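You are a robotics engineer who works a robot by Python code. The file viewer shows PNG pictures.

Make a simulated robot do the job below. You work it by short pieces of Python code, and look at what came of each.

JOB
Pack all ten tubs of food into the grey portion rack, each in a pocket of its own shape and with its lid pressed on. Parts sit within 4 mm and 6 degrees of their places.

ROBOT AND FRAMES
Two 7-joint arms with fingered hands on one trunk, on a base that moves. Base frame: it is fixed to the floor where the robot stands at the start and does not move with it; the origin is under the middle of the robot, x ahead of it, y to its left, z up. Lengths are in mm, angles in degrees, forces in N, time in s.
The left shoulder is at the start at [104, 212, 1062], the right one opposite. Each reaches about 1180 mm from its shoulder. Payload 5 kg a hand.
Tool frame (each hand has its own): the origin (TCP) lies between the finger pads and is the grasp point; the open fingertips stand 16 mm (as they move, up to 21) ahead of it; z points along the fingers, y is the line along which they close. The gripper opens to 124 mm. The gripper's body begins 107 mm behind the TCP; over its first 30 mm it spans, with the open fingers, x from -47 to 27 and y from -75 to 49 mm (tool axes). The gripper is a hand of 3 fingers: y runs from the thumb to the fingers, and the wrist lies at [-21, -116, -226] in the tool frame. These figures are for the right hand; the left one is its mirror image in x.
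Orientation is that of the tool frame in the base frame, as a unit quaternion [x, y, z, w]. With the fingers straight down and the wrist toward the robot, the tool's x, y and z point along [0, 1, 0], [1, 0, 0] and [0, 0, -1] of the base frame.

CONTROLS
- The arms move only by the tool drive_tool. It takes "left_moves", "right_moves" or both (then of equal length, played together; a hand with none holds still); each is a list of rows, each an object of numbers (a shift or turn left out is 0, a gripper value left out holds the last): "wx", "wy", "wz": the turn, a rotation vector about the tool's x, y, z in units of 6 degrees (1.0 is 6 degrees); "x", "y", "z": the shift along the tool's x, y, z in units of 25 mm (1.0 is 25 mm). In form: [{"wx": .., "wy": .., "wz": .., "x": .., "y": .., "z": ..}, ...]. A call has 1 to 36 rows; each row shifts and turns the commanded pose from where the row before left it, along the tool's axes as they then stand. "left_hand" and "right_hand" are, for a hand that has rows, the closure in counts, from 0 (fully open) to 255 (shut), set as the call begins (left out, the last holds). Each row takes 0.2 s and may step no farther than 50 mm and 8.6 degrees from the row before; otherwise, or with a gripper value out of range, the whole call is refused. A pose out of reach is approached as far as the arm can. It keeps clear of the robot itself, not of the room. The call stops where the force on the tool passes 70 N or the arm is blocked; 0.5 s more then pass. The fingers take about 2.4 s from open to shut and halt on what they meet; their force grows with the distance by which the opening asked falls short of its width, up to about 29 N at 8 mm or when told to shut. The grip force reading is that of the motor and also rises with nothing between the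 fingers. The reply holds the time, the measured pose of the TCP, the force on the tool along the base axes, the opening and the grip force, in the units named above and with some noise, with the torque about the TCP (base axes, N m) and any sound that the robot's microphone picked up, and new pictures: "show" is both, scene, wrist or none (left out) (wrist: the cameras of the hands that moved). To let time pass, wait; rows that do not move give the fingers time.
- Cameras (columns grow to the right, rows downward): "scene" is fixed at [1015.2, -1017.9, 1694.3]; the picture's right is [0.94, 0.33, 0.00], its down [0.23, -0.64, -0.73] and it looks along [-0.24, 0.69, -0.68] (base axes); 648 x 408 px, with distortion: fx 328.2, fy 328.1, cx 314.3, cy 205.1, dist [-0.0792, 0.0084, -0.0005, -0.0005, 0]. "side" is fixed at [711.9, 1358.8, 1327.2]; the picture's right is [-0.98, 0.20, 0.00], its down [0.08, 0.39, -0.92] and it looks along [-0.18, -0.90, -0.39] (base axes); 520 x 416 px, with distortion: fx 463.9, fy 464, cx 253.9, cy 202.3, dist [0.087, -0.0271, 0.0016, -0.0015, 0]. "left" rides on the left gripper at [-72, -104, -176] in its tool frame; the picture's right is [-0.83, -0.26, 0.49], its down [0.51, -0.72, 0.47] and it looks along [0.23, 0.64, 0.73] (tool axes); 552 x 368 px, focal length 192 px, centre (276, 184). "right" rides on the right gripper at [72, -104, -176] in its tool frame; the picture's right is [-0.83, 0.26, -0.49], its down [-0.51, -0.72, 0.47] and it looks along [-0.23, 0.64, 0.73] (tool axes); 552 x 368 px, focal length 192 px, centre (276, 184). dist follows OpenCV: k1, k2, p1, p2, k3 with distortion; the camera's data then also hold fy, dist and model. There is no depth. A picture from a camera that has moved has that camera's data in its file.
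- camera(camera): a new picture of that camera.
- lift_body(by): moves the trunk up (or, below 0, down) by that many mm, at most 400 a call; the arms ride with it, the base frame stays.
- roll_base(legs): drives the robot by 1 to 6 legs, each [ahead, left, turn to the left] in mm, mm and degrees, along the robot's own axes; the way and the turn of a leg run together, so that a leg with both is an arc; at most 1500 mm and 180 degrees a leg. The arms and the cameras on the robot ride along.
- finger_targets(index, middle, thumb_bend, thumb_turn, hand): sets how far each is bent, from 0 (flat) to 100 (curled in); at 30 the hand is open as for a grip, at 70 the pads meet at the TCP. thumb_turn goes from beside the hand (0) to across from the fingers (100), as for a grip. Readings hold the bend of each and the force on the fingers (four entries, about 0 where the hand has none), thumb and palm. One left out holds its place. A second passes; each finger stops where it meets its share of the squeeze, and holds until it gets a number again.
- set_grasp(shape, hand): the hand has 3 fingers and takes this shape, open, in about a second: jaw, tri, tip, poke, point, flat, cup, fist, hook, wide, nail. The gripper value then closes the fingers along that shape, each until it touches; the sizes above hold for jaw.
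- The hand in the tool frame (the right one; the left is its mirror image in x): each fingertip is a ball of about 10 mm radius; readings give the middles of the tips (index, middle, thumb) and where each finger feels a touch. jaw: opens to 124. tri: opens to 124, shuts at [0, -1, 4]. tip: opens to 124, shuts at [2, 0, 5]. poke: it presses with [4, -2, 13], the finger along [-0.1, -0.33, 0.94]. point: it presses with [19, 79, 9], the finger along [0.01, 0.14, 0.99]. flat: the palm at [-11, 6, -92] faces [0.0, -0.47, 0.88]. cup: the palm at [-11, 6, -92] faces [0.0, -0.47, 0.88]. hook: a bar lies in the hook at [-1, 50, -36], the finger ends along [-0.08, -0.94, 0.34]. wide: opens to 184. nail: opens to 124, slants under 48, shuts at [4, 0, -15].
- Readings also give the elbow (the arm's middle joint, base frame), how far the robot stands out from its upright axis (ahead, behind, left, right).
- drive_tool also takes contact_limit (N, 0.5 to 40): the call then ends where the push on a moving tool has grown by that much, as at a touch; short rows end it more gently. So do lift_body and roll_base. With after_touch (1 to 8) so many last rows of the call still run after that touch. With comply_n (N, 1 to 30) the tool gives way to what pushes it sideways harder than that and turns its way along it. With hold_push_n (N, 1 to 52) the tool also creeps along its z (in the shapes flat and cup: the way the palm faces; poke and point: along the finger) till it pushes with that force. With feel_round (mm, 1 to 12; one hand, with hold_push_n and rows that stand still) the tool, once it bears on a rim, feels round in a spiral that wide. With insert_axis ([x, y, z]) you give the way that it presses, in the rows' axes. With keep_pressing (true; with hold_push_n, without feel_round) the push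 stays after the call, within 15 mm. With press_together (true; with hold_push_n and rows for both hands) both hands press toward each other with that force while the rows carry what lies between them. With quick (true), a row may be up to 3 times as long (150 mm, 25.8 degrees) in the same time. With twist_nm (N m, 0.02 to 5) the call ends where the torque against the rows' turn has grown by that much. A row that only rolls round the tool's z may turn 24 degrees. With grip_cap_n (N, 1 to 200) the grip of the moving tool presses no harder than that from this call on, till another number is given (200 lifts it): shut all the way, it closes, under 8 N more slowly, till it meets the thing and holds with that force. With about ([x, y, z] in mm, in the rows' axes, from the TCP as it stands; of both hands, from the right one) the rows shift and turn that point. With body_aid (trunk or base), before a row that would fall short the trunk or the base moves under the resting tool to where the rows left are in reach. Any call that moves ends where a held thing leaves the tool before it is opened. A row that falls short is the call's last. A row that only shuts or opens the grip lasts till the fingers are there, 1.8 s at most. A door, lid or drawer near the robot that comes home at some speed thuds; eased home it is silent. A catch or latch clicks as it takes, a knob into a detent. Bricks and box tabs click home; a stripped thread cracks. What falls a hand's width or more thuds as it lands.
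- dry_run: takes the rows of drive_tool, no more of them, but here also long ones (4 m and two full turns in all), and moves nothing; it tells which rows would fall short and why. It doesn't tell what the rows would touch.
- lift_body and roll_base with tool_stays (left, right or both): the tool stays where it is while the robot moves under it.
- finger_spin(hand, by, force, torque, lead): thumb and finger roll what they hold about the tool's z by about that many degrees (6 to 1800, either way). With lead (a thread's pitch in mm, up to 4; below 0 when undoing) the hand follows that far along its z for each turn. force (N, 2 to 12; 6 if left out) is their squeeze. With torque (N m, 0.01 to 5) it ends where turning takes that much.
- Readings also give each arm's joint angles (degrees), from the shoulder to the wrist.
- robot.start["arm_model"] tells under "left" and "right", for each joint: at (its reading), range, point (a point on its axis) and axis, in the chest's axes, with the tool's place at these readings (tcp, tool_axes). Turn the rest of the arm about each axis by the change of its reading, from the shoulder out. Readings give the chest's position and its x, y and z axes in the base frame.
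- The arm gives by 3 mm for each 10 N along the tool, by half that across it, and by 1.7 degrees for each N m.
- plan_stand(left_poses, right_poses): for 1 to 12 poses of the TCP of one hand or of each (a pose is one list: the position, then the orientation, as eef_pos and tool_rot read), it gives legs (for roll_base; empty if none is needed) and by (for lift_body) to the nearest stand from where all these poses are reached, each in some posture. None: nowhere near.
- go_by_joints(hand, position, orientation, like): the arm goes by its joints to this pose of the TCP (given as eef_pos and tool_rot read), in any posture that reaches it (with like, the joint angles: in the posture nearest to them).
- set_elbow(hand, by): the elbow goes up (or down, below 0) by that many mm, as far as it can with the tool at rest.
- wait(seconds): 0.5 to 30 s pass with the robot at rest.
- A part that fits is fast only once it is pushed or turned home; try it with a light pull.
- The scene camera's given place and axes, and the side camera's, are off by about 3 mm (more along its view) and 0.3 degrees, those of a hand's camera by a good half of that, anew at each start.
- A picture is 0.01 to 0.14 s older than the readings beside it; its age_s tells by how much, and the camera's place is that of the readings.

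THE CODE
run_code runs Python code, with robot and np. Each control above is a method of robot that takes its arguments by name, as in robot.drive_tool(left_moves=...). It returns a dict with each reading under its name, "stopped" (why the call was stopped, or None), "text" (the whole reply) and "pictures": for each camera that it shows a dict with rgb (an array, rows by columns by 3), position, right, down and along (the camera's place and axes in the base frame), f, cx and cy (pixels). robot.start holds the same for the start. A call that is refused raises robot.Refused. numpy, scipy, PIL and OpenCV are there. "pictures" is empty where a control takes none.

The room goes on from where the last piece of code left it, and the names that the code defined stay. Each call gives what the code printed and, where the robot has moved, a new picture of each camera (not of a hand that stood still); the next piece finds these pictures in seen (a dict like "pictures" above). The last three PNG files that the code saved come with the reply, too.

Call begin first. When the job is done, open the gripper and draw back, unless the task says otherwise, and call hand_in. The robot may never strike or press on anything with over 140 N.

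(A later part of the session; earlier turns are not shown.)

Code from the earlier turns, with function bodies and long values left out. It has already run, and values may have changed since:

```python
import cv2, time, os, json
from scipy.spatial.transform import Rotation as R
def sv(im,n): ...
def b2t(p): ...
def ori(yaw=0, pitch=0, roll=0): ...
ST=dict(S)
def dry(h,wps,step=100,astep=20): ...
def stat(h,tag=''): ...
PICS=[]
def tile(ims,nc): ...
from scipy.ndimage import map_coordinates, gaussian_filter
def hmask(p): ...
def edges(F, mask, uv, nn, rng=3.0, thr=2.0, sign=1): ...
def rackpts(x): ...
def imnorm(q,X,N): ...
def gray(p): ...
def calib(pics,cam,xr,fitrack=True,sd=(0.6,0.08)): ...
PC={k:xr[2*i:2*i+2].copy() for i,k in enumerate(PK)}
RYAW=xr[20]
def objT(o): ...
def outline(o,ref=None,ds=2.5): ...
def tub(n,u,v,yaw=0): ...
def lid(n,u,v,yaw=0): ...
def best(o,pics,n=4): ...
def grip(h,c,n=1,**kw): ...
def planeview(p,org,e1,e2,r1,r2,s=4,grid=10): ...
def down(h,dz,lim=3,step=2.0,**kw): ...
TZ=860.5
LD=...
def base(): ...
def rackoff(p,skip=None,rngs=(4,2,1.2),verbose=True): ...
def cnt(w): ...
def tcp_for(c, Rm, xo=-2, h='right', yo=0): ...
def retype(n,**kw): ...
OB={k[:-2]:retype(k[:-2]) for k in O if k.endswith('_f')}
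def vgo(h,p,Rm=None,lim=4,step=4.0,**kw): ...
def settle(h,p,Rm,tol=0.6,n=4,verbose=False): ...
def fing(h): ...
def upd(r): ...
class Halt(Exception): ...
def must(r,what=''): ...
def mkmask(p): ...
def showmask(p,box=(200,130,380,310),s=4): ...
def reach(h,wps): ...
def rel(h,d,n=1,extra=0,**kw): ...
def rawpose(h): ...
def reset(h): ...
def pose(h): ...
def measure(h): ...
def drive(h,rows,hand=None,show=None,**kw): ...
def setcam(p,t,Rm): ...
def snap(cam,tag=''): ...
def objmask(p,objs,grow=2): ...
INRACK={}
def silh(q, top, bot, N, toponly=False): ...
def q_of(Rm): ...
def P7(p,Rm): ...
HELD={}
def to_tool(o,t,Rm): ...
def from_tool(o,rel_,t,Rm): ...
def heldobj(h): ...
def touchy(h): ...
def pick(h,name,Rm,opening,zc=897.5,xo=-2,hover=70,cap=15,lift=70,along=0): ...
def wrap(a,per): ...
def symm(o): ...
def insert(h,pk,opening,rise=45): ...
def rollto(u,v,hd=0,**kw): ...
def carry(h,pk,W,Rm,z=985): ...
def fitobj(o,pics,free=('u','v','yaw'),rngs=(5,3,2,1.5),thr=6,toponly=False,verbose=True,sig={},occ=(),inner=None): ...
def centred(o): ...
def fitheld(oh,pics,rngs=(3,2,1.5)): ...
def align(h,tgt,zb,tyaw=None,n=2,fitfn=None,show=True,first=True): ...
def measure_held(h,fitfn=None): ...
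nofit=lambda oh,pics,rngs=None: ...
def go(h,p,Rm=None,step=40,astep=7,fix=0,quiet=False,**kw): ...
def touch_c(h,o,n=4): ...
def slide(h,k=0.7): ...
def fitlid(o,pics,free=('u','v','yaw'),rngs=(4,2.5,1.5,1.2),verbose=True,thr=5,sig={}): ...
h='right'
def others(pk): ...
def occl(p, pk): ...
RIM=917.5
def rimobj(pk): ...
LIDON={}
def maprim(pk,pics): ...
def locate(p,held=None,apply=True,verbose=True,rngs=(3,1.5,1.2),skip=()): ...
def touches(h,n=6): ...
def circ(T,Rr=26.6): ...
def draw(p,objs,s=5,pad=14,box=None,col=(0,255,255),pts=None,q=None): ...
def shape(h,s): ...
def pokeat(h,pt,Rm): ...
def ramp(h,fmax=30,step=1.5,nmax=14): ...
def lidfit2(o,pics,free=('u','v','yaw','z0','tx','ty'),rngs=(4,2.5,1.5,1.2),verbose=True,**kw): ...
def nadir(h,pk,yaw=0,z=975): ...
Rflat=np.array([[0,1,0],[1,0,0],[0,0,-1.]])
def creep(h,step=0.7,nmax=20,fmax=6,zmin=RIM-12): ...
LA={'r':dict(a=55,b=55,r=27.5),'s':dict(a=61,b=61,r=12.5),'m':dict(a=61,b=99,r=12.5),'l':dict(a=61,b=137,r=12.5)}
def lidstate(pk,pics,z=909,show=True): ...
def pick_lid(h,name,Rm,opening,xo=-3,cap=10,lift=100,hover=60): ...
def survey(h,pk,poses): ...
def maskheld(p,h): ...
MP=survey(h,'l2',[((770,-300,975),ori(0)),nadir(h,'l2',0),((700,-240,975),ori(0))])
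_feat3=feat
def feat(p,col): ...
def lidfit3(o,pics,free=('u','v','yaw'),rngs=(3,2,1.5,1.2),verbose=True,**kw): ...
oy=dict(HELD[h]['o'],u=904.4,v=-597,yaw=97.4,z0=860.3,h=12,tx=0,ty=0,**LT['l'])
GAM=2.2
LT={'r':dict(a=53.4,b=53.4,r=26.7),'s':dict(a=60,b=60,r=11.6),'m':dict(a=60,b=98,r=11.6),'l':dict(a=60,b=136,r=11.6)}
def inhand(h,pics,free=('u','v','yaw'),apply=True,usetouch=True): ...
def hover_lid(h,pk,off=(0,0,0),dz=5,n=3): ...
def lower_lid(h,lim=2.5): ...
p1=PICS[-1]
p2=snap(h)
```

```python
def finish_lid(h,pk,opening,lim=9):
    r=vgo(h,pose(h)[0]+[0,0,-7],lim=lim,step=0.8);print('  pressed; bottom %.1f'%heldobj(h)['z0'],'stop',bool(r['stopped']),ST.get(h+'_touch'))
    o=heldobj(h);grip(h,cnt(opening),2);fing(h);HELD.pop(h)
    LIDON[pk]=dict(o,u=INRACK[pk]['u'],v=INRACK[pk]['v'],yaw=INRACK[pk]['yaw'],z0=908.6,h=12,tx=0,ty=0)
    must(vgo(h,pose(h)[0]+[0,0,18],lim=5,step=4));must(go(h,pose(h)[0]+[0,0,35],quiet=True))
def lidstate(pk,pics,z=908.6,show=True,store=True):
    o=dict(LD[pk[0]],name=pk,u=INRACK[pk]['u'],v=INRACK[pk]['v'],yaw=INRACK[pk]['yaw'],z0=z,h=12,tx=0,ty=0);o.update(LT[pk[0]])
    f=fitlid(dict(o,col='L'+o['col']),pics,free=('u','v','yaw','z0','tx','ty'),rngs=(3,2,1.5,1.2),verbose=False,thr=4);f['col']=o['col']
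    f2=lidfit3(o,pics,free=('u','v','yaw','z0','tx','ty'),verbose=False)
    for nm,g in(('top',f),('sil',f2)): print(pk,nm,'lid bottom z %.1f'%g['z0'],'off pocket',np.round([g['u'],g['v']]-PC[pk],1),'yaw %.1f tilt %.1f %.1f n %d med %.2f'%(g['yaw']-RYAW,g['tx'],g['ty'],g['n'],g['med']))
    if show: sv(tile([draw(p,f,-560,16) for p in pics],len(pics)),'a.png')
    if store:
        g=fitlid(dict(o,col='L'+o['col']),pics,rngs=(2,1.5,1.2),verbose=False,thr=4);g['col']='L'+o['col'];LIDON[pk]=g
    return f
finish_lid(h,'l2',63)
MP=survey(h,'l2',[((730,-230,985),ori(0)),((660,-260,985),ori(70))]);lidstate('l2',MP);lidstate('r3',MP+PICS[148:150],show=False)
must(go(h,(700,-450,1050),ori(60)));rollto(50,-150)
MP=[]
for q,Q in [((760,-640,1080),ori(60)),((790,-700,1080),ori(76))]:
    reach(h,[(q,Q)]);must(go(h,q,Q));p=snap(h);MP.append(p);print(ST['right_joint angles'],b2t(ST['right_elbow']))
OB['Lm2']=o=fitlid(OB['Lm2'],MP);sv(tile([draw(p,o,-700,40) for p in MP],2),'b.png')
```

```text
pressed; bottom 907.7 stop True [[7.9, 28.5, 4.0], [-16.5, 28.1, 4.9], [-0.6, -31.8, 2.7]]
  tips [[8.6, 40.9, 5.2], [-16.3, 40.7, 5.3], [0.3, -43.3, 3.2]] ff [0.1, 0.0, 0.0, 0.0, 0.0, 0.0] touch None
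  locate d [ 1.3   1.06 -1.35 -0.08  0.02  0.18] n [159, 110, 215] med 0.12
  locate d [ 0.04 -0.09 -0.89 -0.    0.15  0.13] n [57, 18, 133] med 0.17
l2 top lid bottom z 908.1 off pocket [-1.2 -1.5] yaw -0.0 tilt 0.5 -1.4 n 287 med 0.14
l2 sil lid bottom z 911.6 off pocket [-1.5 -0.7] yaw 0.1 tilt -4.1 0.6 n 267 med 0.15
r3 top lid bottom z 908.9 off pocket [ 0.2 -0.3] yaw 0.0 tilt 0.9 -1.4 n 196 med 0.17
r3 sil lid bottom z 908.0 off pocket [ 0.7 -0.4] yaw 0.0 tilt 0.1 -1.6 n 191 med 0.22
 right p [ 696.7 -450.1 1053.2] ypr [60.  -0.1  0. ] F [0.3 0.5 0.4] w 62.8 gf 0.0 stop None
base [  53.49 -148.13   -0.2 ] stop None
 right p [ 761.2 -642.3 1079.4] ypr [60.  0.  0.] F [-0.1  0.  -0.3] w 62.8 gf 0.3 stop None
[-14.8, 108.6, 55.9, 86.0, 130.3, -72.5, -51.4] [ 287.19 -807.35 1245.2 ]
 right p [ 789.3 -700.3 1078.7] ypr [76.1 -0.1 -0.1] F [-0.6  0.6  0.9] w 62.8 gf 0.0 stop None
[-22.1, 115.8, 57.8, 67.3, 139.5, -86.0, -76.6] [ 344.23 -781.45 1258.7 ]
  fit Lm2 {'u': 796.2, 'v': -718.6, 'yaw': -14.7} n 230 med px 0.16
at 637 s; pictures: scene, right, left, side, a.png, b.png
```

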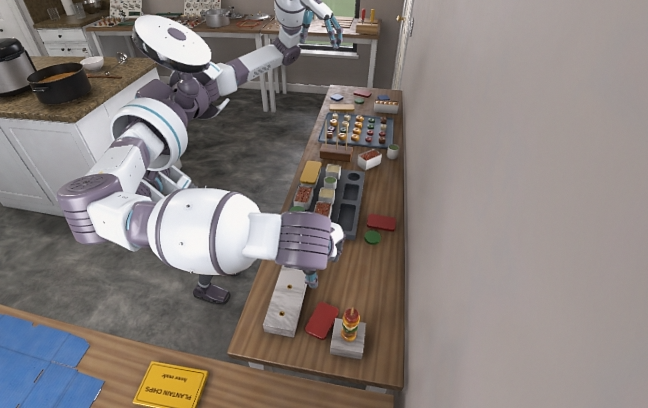

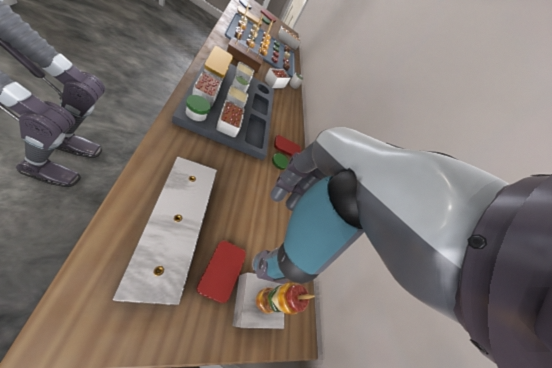

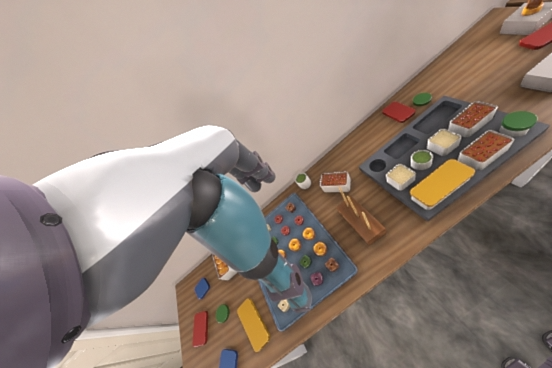

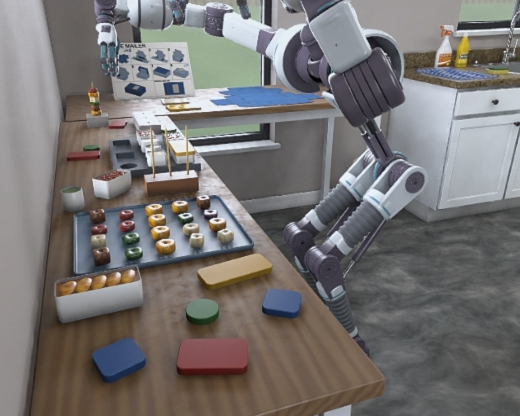

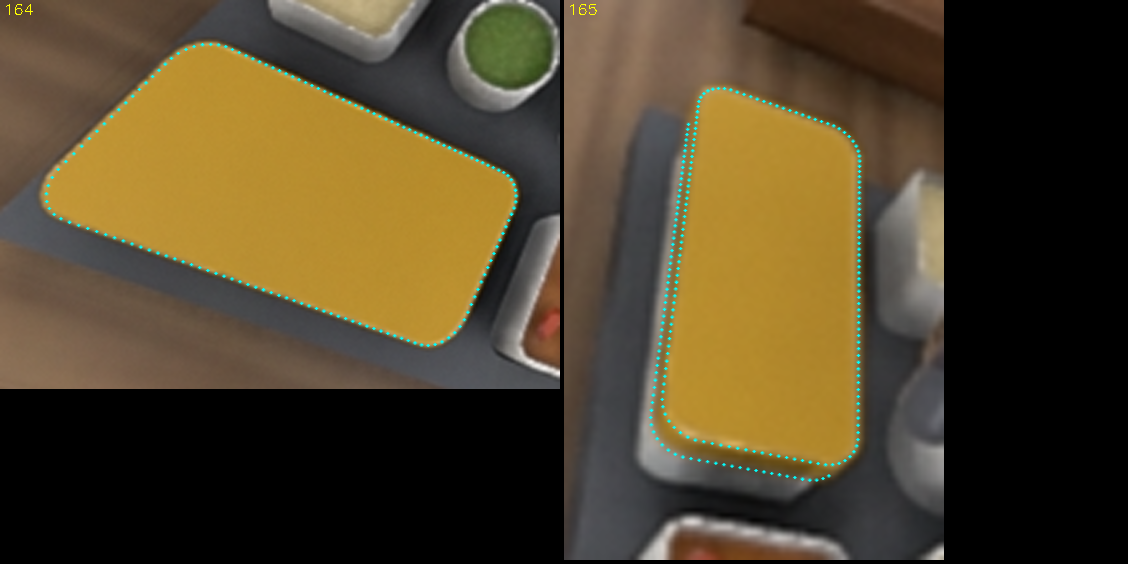

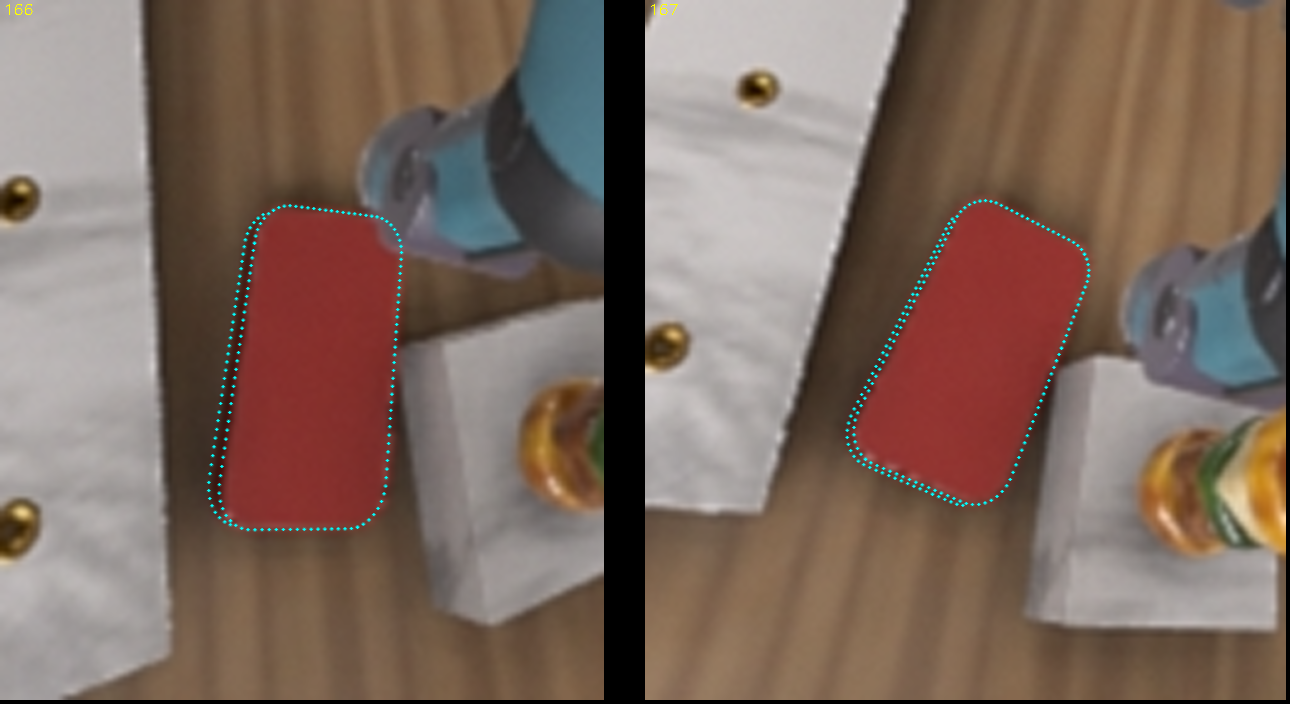

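```python
o=OB['Lm2'];Rg=ori(o['yaw']+90)
pick_lid(h,'Lm2',Rg,112,lift=70)
def put_down(h,q,Q,opening):
    must(go(h,(q[0],q[1],950),Q));must(vgo(h,(q[0],q[1],886),Q,step=6));r=vgo(h,(q[0],q[1],870),Q,lim=2.5,step=1.2);stat(h)
    if not r['stopped']: raise Halt('no touch')
    o=heldobj(h);grip(h,cnt(opening),2);nm=HELD.pop(h)['name'];OB[nm]=dict(o,z0=TZ,tx=0,ty=0)
    must(vgo(h,pose(h)[0]+[0,0,20],lim=5,step=4));must(go(h,pose(h)[0]+[0,0,70],quiet=True))
must(go(h,(805,-620,950),Rg));put_down(h,(822,-530),ori(88),114)
print(OB['Lm2']['u'],OB['Lm2']['v'],OB['Lm2']['yaw'])
```

```text
fit Lm2 {'u': 797.7, 'v': -718.4, 'yaw': -14.7} n 87 med px 0.11
 right p [ 794.6 -714.8  876.9] ypr [75.3  0.   0. ] F [-0.9 -0.5  1.7] w 110.9 gf 0.0 stop stopped in row 16 (right hand): the force on the tool changed by as much as was asked; the commanded pose now lies on the row's line, as far along as the tool got
  tips [[8.4, 66.2, 5.1], [-16.1, 66.8, 5.4], [0.2, -66.8, 3.2]] ff [0.0, 0.4, 0.1, 0.1, 0.0, 0.0] touch [None, [-10.4, 68.3, 16.1], None]
  fit Lm2 {'u': 798.0, 'v': -718.6, 'yaw': -14.7} n 59 med px 0.17
  tips [[8.2, 57.5, 4.5], [-15.6, 57.8, 5.6], [0.2, -55.4, 4.3]] ff [5.4, 3.9, 0.0, 0.0, 9.2, 0.1] touch [[7.9, 51.1, 4.8], [-15.5, 51.7, 5.3], [1.0, -47.1, 3.7]]
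  touch centre,width (np.float64(2.150000000000002), np.float64(98.5))
 right p [ 794.4 -714.7  944.7] ypr [75.3  0.  -0. ] F [ 0.3 -0.9 -1. ] w 94.9 gf 10.0 stop None
  tips [[8.2, 57.5, 4.5], [-15.6, 57.8, 5.6], [0.2, -55.4, 4.3]] ff [5.3, 3.9, 0.0, 0.0, 9.0, 0.0] touch [[7.8, 50.3, 5.3], [-15.8, 49.8, 5.5], [-0.3, -46.8, 5.3]]
 right p [ 804.6 -621.3  949.4] ypr [75.3  0.   0. ] F [-0.4 -0.1  0.2] w 94.9 gf 10.4 stop None
 right p [ 819.2 -528.4  952.4] ypr [88.  -0.2  0. ] F [ 1.  -0.3  0.2] w 95.0 gf 9.8 stop None
 right p [ 824.  -530.   876.7] ypr [88.  0.  0.] F [-0.5  0.1 -0.4] w 92.4 gf 10.1 stop stopped in row 10 (right hand): the force on the tool changed by as much as was asked; the commanded pose now lies on the row's line, as far along as the tool got
828.5081951501007 -528.0485250682449 -1.9305110670971783
at 661 s; pictures: scene, right, side, a.png
```

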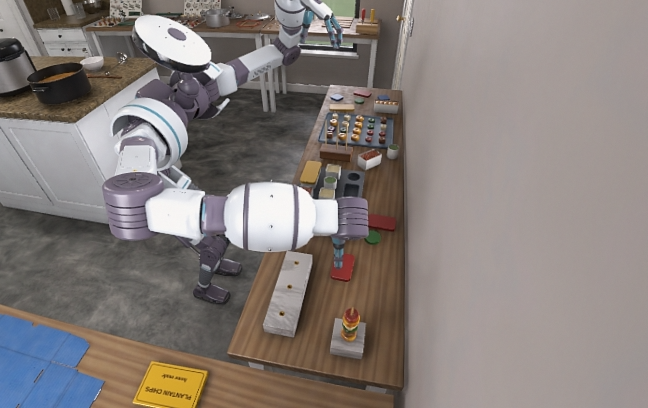

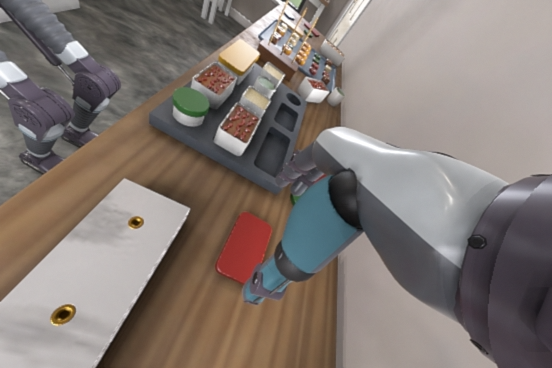

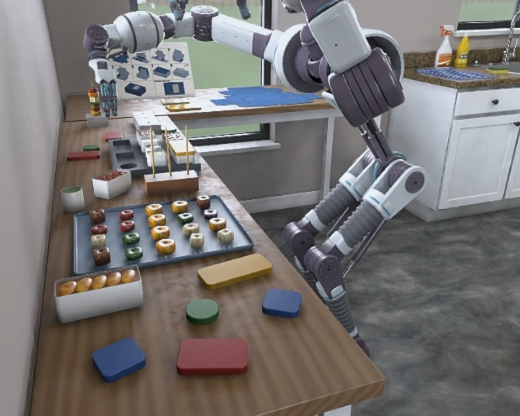

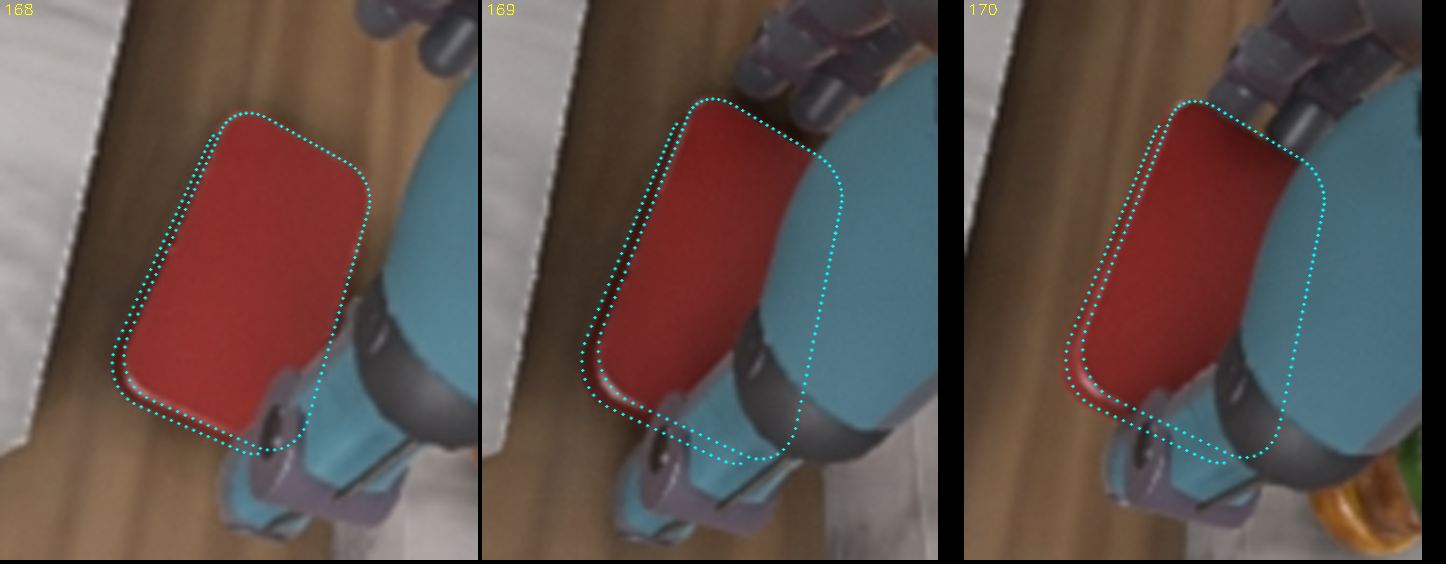

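```python
must(go(h,(830,-570,990),ori(20),hand=cnt(76)));p=snap(h);OB['Lm2']=o=fitlid(OB['Lm2'],[p])
pick_lid(h,'Lm2',ori(o['yaw']),76);os.replace('a.png','b.png')
def lid_to(h,pk,extra=None,go_down=True):
    HELD[h]['rel']=(R.from_euler('z',0,degrees=True).as_matrix()@HELD[h]['rel'][0],HELD[h]['rel'][1])
    c=PC[pk];poses=[nadir(h,pk,0),((c[0]+55,c[1]-85,975),ori(0))]+(extra or [])
    MP=survey(h,pk,poses)
    for p in MP: maprim(pk,[maskheld(p,h)])
    maprim(pk,[maskheld(p,h) for p in MP]);inhand(h,MP)
    reach(h,[((c[0]+2,c[1]+3,960),ori(0)),((c[0]+2,c[1]+3,920),ori(0))])
    must(go(h,(c[0]+2,c[1]+3,960),ori(0),quiet=True));hover_lid(h,pk);p1=PICS[-1]
    inhand(h,[p1],apply=False,usetouch=False)
    if not go_down: return
    z=lower_lid(h);p2=snap(h)
    sv(tile([draw(p,[from_tool(HELD[h]['o'],HELD[h]['rel'],*p['tool'])],-700,14) for p in(p1,p2)],2),'a.png');return z
z=lid_to(h,'m3')
```

```text
right p [ 831.1 -568.6  989.4] ypr [20.2 -0.4 -0.1] F [ 0.5 -0.5  0.2] w 75.0 gf 0.1 stop None
  fit Lm2 {'u': 825.5, 'v': -530.0, 'yaw': -3.2} n 98 med px 0.22
  fit Lm2 {'u': 826.3, 'v': -529.1, 'yaw': -3.0} n 58 med px 0.11
 right p [ 827.5 -526.8  875.6] ypr [-3.3  0.1  0. ] F [ 0.3 -0.3  0.6] w 74.9 gf 0.0 stop stopped in row 18 (right hand): the force on the tool changed by as much as was asked; the commanded pose now lies on the row's line, as far along as the tool got
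  tips [[7.8, 46.7, 5.0], [-15.2, 48.3, 5.2], [0.4, -48.3, 3.6]] ff [0.0, 0.3, 0.0, 0.1, 0.1, 0.0] touch [None, [-9.3, 47.4, 16.2], None]
  fit Lm2 {'u': 826.1, 'v': -529.3, 'yaw': -3.4} n 55 med px 0.18
  tips [[8.9, 36.1, 5.5], [-16.0, 36.5, 4.7], [-0.6, -39.2, 4.0]] ff [6.0, 3.4, 0.0, 0.0, 8.8, 0.0] touch [[9.1, 30.3, 6.6], [-16.2, 28.5, 4.2], [-0.1, -31.4, 4.0]]
  touch centre,width (np.float64(-1.0), np.float64(60.8))
 right p [ 827.9 -526.6  975.4] ypr [-3.2  0.   0. ] F [ 0.   0.9 -0.5] w 54.7 gf 9.8 stop None
  tips [[8.9, 36.1, 5.5], [-16.0, 36.5, 4.7], [-0.6, -39.2, 4.0]] ff [5.6, 3.3, 0.1, 0.0, 8.6, 0.0] touch [[8.0, 28.5, 5.2], [-16.0, 28.7, 5.6], [0.6, -30.5, 4.3]]
  locate d [ 0.5  -0.18 -1.48 -0.09  0.01  0.08] n [193, 97, 187] med 0.13
  locate d [ 0.89  0.07 -0.17 -0.02  0.03  0.07] n [196, 75, 210] med 0.12
m3 off [ 0.2 -1.1 -0.6] n 114 med 0.18
m3 off [-0.2 -1.1 -0.6] n 81 med 0.12
m3 off [ 0.  -1.1 -0.5] n 195 med 0.23
  in hand, pic 175 [-2.39 -0.45 16.   -0.37] n 33 med 0.09
  in hand, pic 176 [-2.22 -1.73 16.    0.59] n 50 med 0.21
  touches [[8.1, 28.8, 4.8], [-15.9, 29.4, 5.0], [-0.3, -31.3, 4.8]]
  y vision -1.09 touch -1.10
  locate d [ 0.69 -0.23 -1.86  0.26 -0.03  0.11] n [117, 70, 203] med 0.12
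  in hand [-2.3 -1.1  6.8] touch [-0.6 59.4] err [ 1.2 -0.8  0.2]
  locate d [-1.44 -0.48 -2.38  0.08 -0.07  0.17] n [128, 72, 200] med 0.13
  in hand [-2.3 -1.1  6.8] touch [-1.2 60. ] err [ 1.3 -0.5 -0.3]
  locate d [-0.21 -0.29 -0.06 -0.12  0.21  0.17] n [121, 71, 206] med 0.11
  in hand [-2.3 -1.1  6.8] touch [-1.1 60. ] err [-0.2 -0.2  0.2]
  in hand, pic 179 [-3.73 -0.09 16.   -4.78] n 35 med 0.28
  touches [[9.3, 29.1, 4.8], [-17.4, 29.1, 5.0], [0.1, -31.1, 5.0]]
  >> heard: snap
  lid bottom 909.2 stop True F [-1.2  0.9  1.8] T [-0.01  0.1  -0.06] [[9.1, 28.9, 4.9], [-16.0, 29.1, 4.2], [0.0, -31.6, 3.6]]
at 693 s; pictures: scene, right, side, b.png, a.png
```

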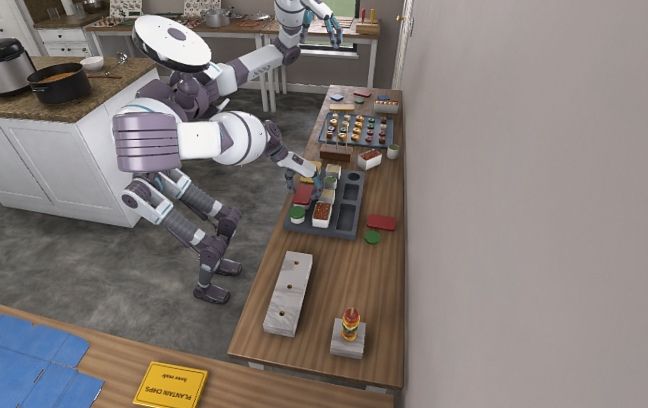

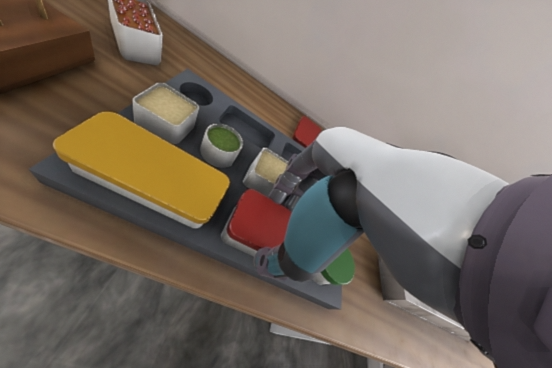

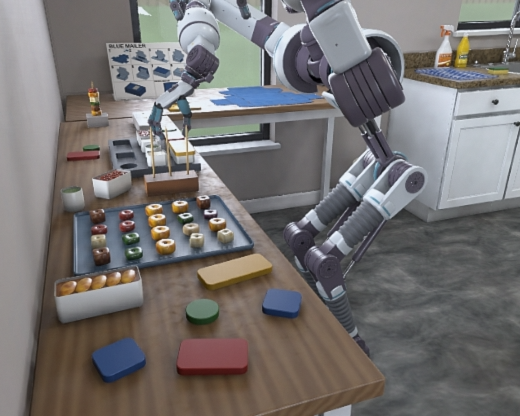

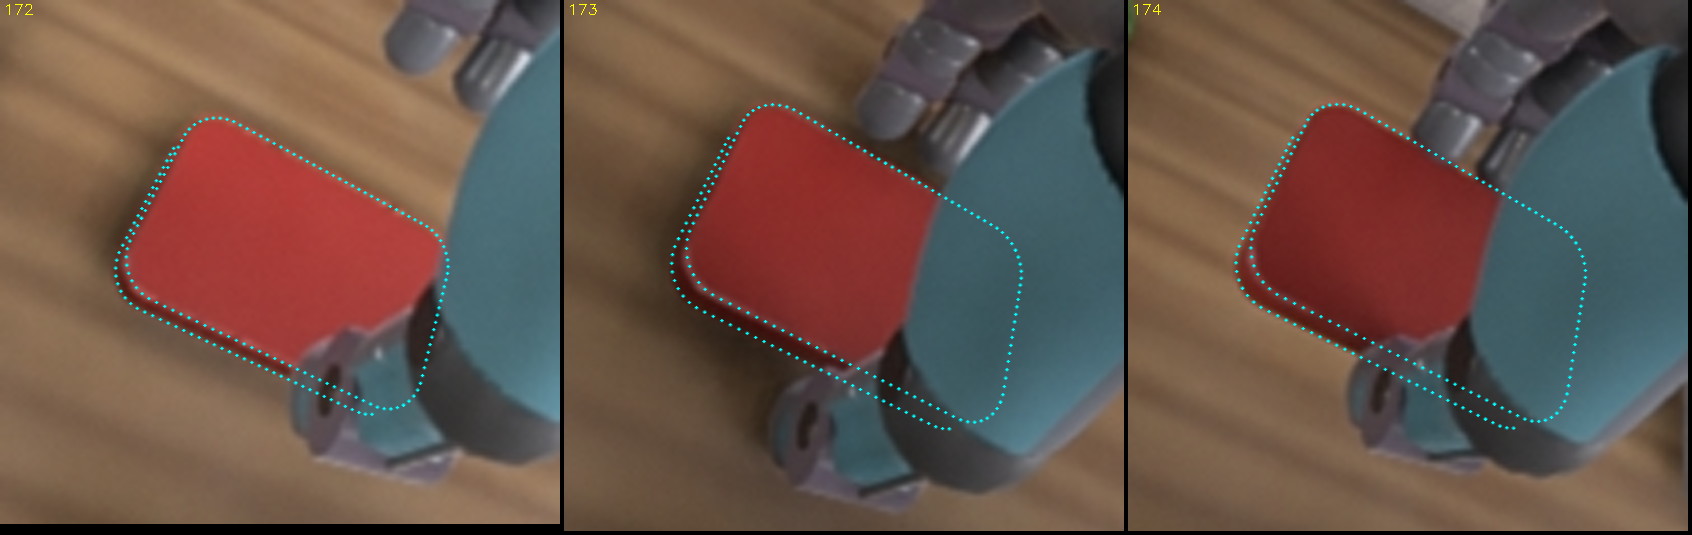

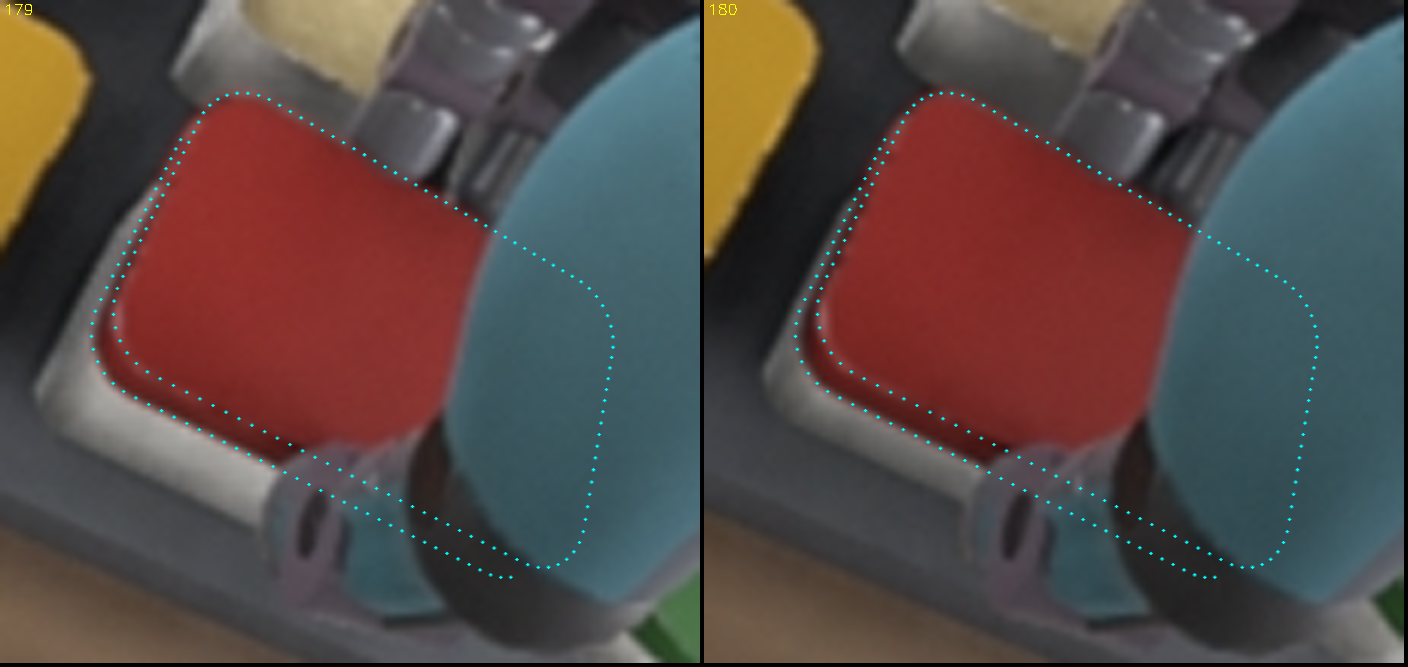

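```python
h='right'
finish_lid(h,'m3',63)
print(pose(h))
import inspect
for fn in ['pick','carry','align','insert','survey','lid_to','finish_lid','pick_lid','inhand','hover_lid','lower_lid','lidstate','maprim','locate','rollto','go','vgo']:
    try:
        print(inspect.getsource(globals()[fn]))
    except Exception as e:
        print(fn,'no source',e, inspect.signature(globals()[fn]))
```

```text
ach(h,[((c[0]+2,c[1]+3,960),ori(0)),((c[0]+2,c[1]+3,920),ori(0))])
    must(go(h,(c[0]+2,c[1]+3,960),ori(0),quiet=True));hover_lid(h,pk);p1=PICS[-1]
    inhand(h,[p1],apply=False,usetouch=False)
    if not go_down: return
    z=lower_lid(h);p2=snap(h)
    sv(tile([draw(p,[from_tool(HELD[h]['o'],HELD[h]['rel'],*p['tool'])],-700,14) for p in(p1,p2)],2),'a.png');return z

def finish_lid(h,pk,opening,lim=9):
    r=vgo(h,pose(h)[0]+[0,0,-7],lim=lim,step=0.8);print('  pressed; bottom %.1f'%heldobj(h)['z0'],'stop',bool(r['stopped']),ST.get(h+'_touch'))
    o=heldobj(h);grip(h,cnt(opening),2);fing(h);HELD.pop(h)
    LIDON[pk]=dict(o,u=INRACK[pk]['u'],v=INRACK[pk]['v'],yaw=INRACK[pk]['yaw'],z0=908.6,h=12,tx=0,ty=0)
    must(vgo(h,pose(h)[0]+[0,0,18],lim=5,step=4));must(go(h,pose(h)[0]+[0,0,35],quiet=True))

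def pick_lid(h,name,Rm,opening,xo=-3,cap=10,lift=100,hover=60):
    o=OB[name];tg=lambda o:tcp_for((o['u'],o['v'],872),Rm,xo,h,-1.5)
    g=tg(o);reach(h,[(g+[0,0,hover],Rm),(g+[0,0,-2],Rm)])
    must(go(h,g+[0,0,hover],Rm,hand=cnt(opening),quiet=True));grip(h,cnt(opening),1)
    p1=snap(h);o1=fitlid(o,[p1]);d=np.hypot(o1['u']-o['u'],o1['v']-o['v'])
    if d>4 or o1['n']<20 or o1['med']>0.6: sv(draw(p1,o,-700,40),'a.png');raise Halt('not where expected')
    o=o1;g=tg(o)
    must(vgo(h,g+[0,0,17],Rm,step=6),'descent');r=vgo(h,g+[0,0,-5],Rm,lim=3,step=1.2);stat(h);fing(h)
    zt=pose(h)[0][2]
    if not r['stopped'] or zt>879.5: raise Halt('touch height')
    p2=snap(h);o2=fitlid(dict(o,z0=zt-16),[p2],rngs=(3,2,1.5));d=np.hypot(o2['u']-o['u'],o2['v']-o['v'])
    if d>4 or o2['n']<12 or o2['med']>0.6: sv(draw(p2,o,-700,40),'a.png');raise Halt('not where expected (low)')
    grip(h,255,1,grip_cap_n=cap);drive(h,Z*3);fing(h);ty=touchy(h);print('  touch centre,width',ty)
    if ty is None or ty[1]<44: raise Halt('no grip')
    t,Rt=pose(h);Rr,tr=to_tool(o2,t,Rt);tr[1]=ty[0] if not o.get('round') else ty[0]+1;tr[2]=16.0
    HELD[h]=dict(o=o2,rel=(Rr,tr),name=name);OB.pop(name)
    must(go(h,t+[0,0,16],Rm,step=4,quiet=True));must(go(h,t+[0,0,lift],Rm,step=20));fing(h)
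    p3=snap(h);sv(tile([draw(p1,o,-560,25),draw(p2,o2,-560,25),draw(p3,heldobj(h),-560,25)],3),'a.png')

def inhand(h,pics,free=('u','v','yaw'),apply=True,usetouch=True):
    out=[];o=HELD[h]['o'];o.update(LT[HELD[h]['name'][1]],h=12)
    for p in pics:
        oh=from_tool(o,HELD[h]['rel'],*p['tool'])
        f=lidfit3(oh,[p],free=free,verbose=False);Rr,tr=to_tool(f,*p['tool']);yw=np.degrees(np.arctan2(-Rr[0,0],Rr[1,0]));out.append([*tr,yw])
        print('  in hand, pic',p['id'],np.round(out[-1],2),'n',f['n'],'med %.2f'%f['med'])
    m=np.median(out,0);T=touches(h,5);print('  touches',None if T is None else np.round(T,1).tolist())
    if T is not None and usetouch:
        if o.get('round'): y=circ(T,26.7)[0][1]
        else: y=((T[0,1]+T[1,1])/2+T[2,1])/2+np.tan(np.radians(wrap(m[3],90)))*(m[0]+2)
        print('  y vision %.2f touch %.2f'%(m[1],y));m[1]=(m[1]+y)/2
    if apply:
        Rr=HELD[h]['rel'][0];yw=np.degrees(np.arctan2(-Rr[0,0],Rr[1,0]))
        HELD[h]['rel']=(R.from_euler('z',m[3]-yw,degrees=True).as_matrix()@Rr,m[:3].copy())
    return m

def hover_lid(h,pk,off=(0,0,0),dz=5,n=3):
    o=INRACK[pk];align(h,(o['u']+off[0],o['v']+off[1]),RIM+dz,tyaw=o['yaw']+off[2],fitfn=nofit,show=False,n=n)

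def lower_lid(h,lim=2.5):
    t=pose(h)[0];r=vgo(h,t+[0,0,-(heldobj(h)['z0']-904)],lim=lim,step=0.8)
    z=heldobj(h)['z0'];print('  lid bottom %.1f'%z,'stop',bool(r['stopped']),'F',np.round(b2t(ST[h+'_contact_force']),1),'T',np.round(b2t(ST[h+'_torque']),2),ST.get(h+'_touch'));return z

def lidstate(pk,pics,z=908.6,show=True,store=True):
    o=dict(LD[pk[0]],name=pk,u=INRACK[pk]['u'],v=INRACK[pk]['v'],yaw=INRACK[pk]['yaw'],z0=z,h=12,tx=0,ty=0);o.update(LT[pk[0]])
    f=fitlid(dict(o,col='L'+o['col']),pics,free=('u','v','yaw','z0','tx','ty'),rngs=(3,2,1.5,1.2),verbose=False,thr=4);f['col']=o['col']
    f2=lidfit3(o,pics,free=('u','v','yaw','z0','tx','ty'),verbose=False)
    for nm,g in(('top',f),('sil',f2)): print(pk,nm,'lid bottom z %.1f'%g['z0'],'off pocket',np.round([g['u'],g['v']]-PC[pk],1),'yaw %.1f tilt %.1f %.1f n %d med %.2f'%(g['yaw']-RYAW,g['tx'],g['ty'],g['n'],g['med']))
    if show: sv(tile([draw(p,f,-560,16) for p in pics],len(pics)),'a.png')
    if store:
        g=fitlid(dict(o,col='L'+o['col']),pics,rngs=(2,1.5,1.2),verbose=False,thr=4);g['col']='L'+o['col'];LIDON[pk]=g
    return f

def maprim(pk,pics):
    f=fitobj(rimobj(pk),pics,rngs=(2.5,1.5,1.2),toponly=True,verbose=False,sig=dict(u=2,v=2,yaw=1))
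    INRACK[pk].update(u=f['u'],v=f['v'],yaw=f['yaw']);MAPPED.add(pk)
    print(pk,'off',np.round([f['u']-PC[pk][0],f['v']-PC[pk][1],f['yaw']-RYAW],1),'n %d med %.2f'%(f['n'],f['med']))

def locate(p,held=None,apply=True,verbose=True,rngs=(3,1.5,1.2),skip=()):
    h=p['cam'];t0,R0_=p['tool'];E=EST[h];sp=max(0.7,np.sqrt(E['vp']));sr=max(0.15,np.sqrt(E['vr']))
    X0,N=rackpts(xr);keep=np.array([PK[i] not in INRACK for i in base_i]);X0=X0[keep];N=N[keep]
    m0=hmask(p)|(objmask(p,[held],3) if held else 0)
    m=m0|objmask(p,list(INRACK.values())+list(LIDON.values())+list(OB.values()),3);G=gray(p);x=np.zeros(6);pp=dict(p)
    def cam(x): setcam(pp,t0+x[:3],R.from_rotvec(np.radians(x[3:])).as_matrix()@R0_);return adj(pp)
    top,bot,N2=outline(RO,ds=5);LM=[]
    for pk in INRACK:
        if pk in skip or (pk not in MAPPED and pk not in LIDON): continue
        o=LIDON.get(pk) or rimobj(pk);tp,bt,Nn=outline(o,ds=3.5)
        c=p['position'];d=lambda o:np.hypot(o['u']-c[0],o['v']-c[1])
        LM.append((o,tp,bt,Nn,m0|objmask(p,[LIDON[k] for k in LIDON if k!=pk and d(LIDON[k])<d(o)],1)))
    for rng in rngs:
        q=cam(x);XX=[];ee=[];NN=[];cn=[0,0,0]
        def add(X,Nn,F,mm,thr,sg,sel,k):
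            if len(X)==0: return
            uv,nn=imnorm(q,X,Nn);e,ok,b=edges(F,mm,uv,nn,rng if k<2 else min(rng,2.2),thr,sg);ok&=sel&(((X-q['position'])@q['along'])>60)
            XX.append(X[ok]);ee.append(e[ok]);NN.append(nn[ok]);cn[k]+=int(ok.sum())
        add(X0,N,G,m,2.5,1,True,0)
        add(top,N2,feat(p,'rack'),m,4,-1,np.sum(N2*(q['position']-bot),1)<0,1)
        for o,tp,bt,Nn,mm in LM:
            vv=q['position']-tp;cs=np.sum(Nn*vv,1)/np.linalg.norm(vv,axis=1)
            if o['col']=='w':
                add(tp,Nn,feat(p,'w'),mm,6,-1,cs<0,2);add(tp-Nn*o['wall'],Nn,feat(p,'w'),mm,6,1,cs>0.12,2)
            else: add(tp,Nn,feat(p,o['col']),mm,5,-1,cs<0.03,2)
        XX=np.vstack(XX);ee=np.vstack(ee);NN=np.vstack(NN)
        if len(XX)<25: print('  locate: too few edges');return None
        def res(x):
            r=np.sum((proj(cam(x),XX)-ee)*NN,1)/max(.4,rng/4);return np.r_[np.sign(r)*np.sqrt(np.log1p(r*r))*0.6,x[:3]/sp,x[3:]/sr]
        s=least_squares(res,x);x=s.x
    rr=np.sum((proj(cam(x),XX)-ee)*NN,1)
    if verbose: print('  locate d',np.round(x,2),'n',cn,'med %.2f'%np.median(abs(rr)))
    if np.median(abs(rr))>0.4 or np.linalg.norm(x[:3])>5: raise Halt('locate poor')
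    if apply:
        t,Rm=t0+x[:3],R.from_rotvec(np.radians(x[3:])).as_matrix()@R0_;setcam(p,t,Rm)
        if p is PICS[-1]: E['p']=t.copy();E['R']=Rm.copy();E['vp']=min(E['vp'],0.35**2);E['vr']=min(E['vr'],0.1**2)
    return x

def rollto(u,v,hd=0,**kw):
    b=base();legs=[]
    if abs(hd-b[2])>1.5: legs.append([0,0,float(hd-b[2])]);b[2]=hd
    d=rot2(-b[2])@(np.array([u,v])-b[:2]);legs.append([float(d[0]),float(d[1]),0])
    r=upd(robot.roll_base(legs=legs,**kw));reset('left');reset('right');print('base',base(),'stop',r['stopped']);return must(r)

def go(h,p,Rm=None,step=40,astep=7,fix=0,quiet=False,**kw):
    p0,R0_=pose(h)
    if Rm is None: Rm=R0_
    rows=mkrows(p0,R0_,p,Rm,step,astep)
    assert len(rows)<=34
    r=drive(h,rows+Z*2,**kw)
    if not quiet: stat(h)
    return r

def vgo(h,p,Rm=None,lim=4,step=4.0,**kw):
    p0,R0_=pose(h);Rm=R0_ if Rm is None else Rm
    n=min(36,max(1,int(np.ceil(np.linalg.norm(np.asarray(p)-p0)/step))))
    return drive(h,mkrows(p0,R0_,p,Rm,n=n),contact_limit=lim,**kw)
at 700 s; pictures: scene, right, side
```

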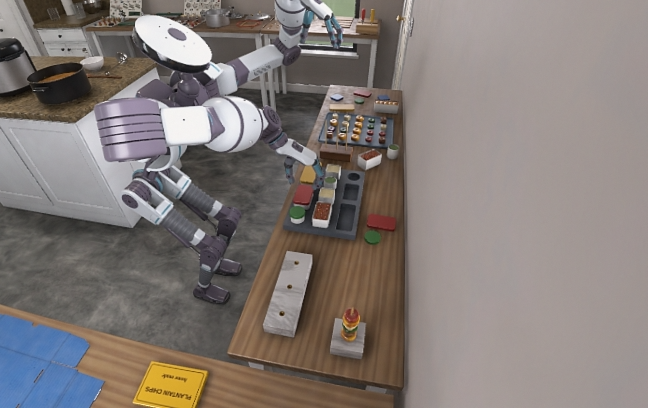

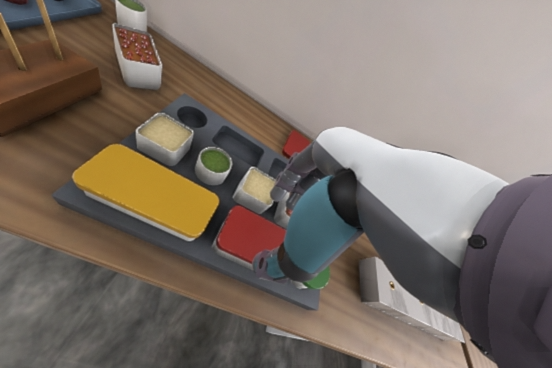

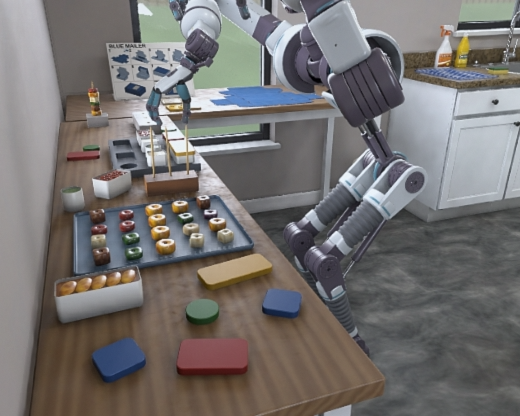

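```python
print(pose(h))
```

```text
(array([ 647.82, -273.74,  973.4 ]), array([[ 0.01,  1.  ,  0.  ],
       [ 1.  , -0.01, -0.  ],
       [-0.  ,  0.  , -1.  ]]))
at 700 s; pictures: none, as the robot has not moved
```

```python
print('m3' in LIDON, h in HELD)
c=PC['m3']
MP=survey(h,'m3',[(nadir(h,'m3',0)),((c[0]+55,c[1]-85,975),ori(0))])
lidstate('m3',MP)
print(base())
```

```text
True False
  locate d [-0.33  0.15 -0.89  0.04  0.05  0.1 ] n [239, 98, 188] med 0.12
  locate d [ 0.69 -0.55 -0.96  0.06 -0.02  0.  ] n [197, 75, 242] med 0.12
m3 top lid bottom z 909.1 off pocket [ 0.5 -0.6] yaw -0.2 tilt 0.6 2.4 n 210 med 0.11
m3 sil lid bottom z 909.2 off pocket [ 0.4 -0.6] yaw -0.2 tilt 0.7 2.8 n 247 med 0.11
[  51.49 -150.18   -0.1 ]
at 702 s; pictures: scene, right, side, a.png
```

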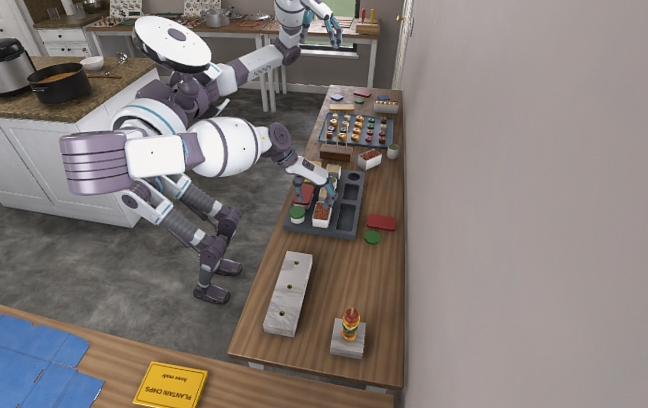

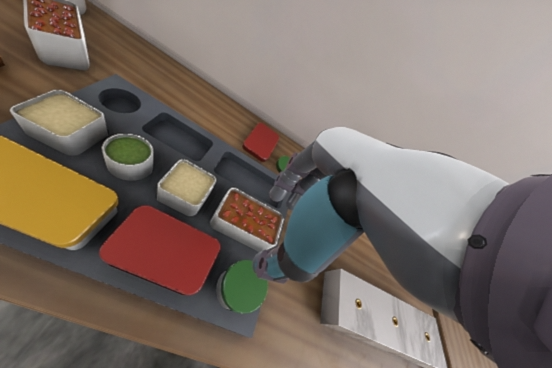

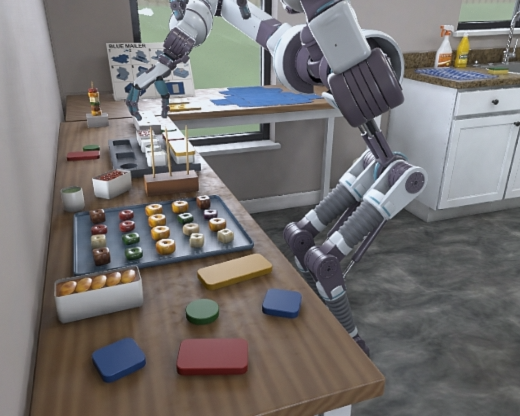

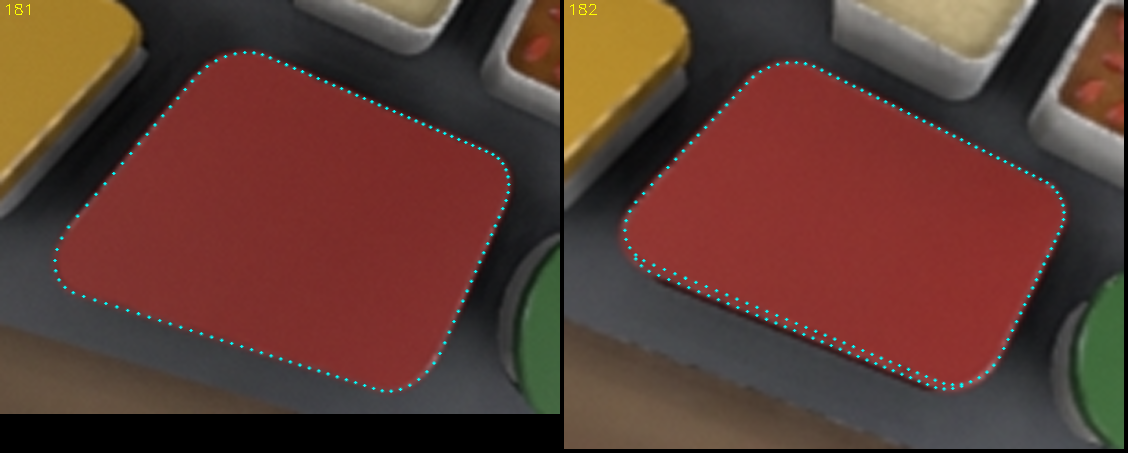

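```python
must(go(h,(700,-300,1100),ori(0)))
rollto(50,20)
print(pose(h)[0])
Rm=ori(-44.4,0,-10)
g=tcp_for((863.5,33.8,897.5),Rm)
for wp in ([((840,-60,1080),ori(-20,0,-10)),(g+[0,0,130],Rm),(g,Rm)],[((811,-194,985),ori(0,0,-10)),((811,-194,900),ori(0,0,-10))]):
    print(dry(h,wp)['text'])
print(ST[h+'_joint angles'],b2t(ST[h+'_elbow']))
```

```text
right p [ 698.1 -298.4 1097.8] ypr [-0.1  0.  -0. ] F [ 0.3 -0.5  0.3] w 63.4 gf 0.1 stop None
base [51.75 24.1  -0.2 ] stop None
[ 696.63 -126.11 1098.1 ]
right hand would fall short: row 2, 3, 4, 5, 6 (row 2: joint 2 at its end (1 is at the shoulder); short by 19.0 mm and 3.0 degrees; another posture of the arm reaches the last pose; with body_aid the robot looks for a place from which the rows are in reach)
right fingertips at the last pose, as now bent (base frame): [[891.0, 133.0, 896.0], [877.0, 114.0, 900.0], [819.0, 176.0, 898.0]]
every row is in reach
right fingertips at the last pose, as now bent (base frame): [[870.0, -70.0, 894.0], [873.0, -95.0, 898.0], [788.0, -90.0, 896.0]]
[-1.4, 133.4, 51.3, 126.4, 85.1, -62.5, 76.8] [ 356.67 -518.2  1415.1 ]
at 707 s; pictures: scene, right, left, side
```

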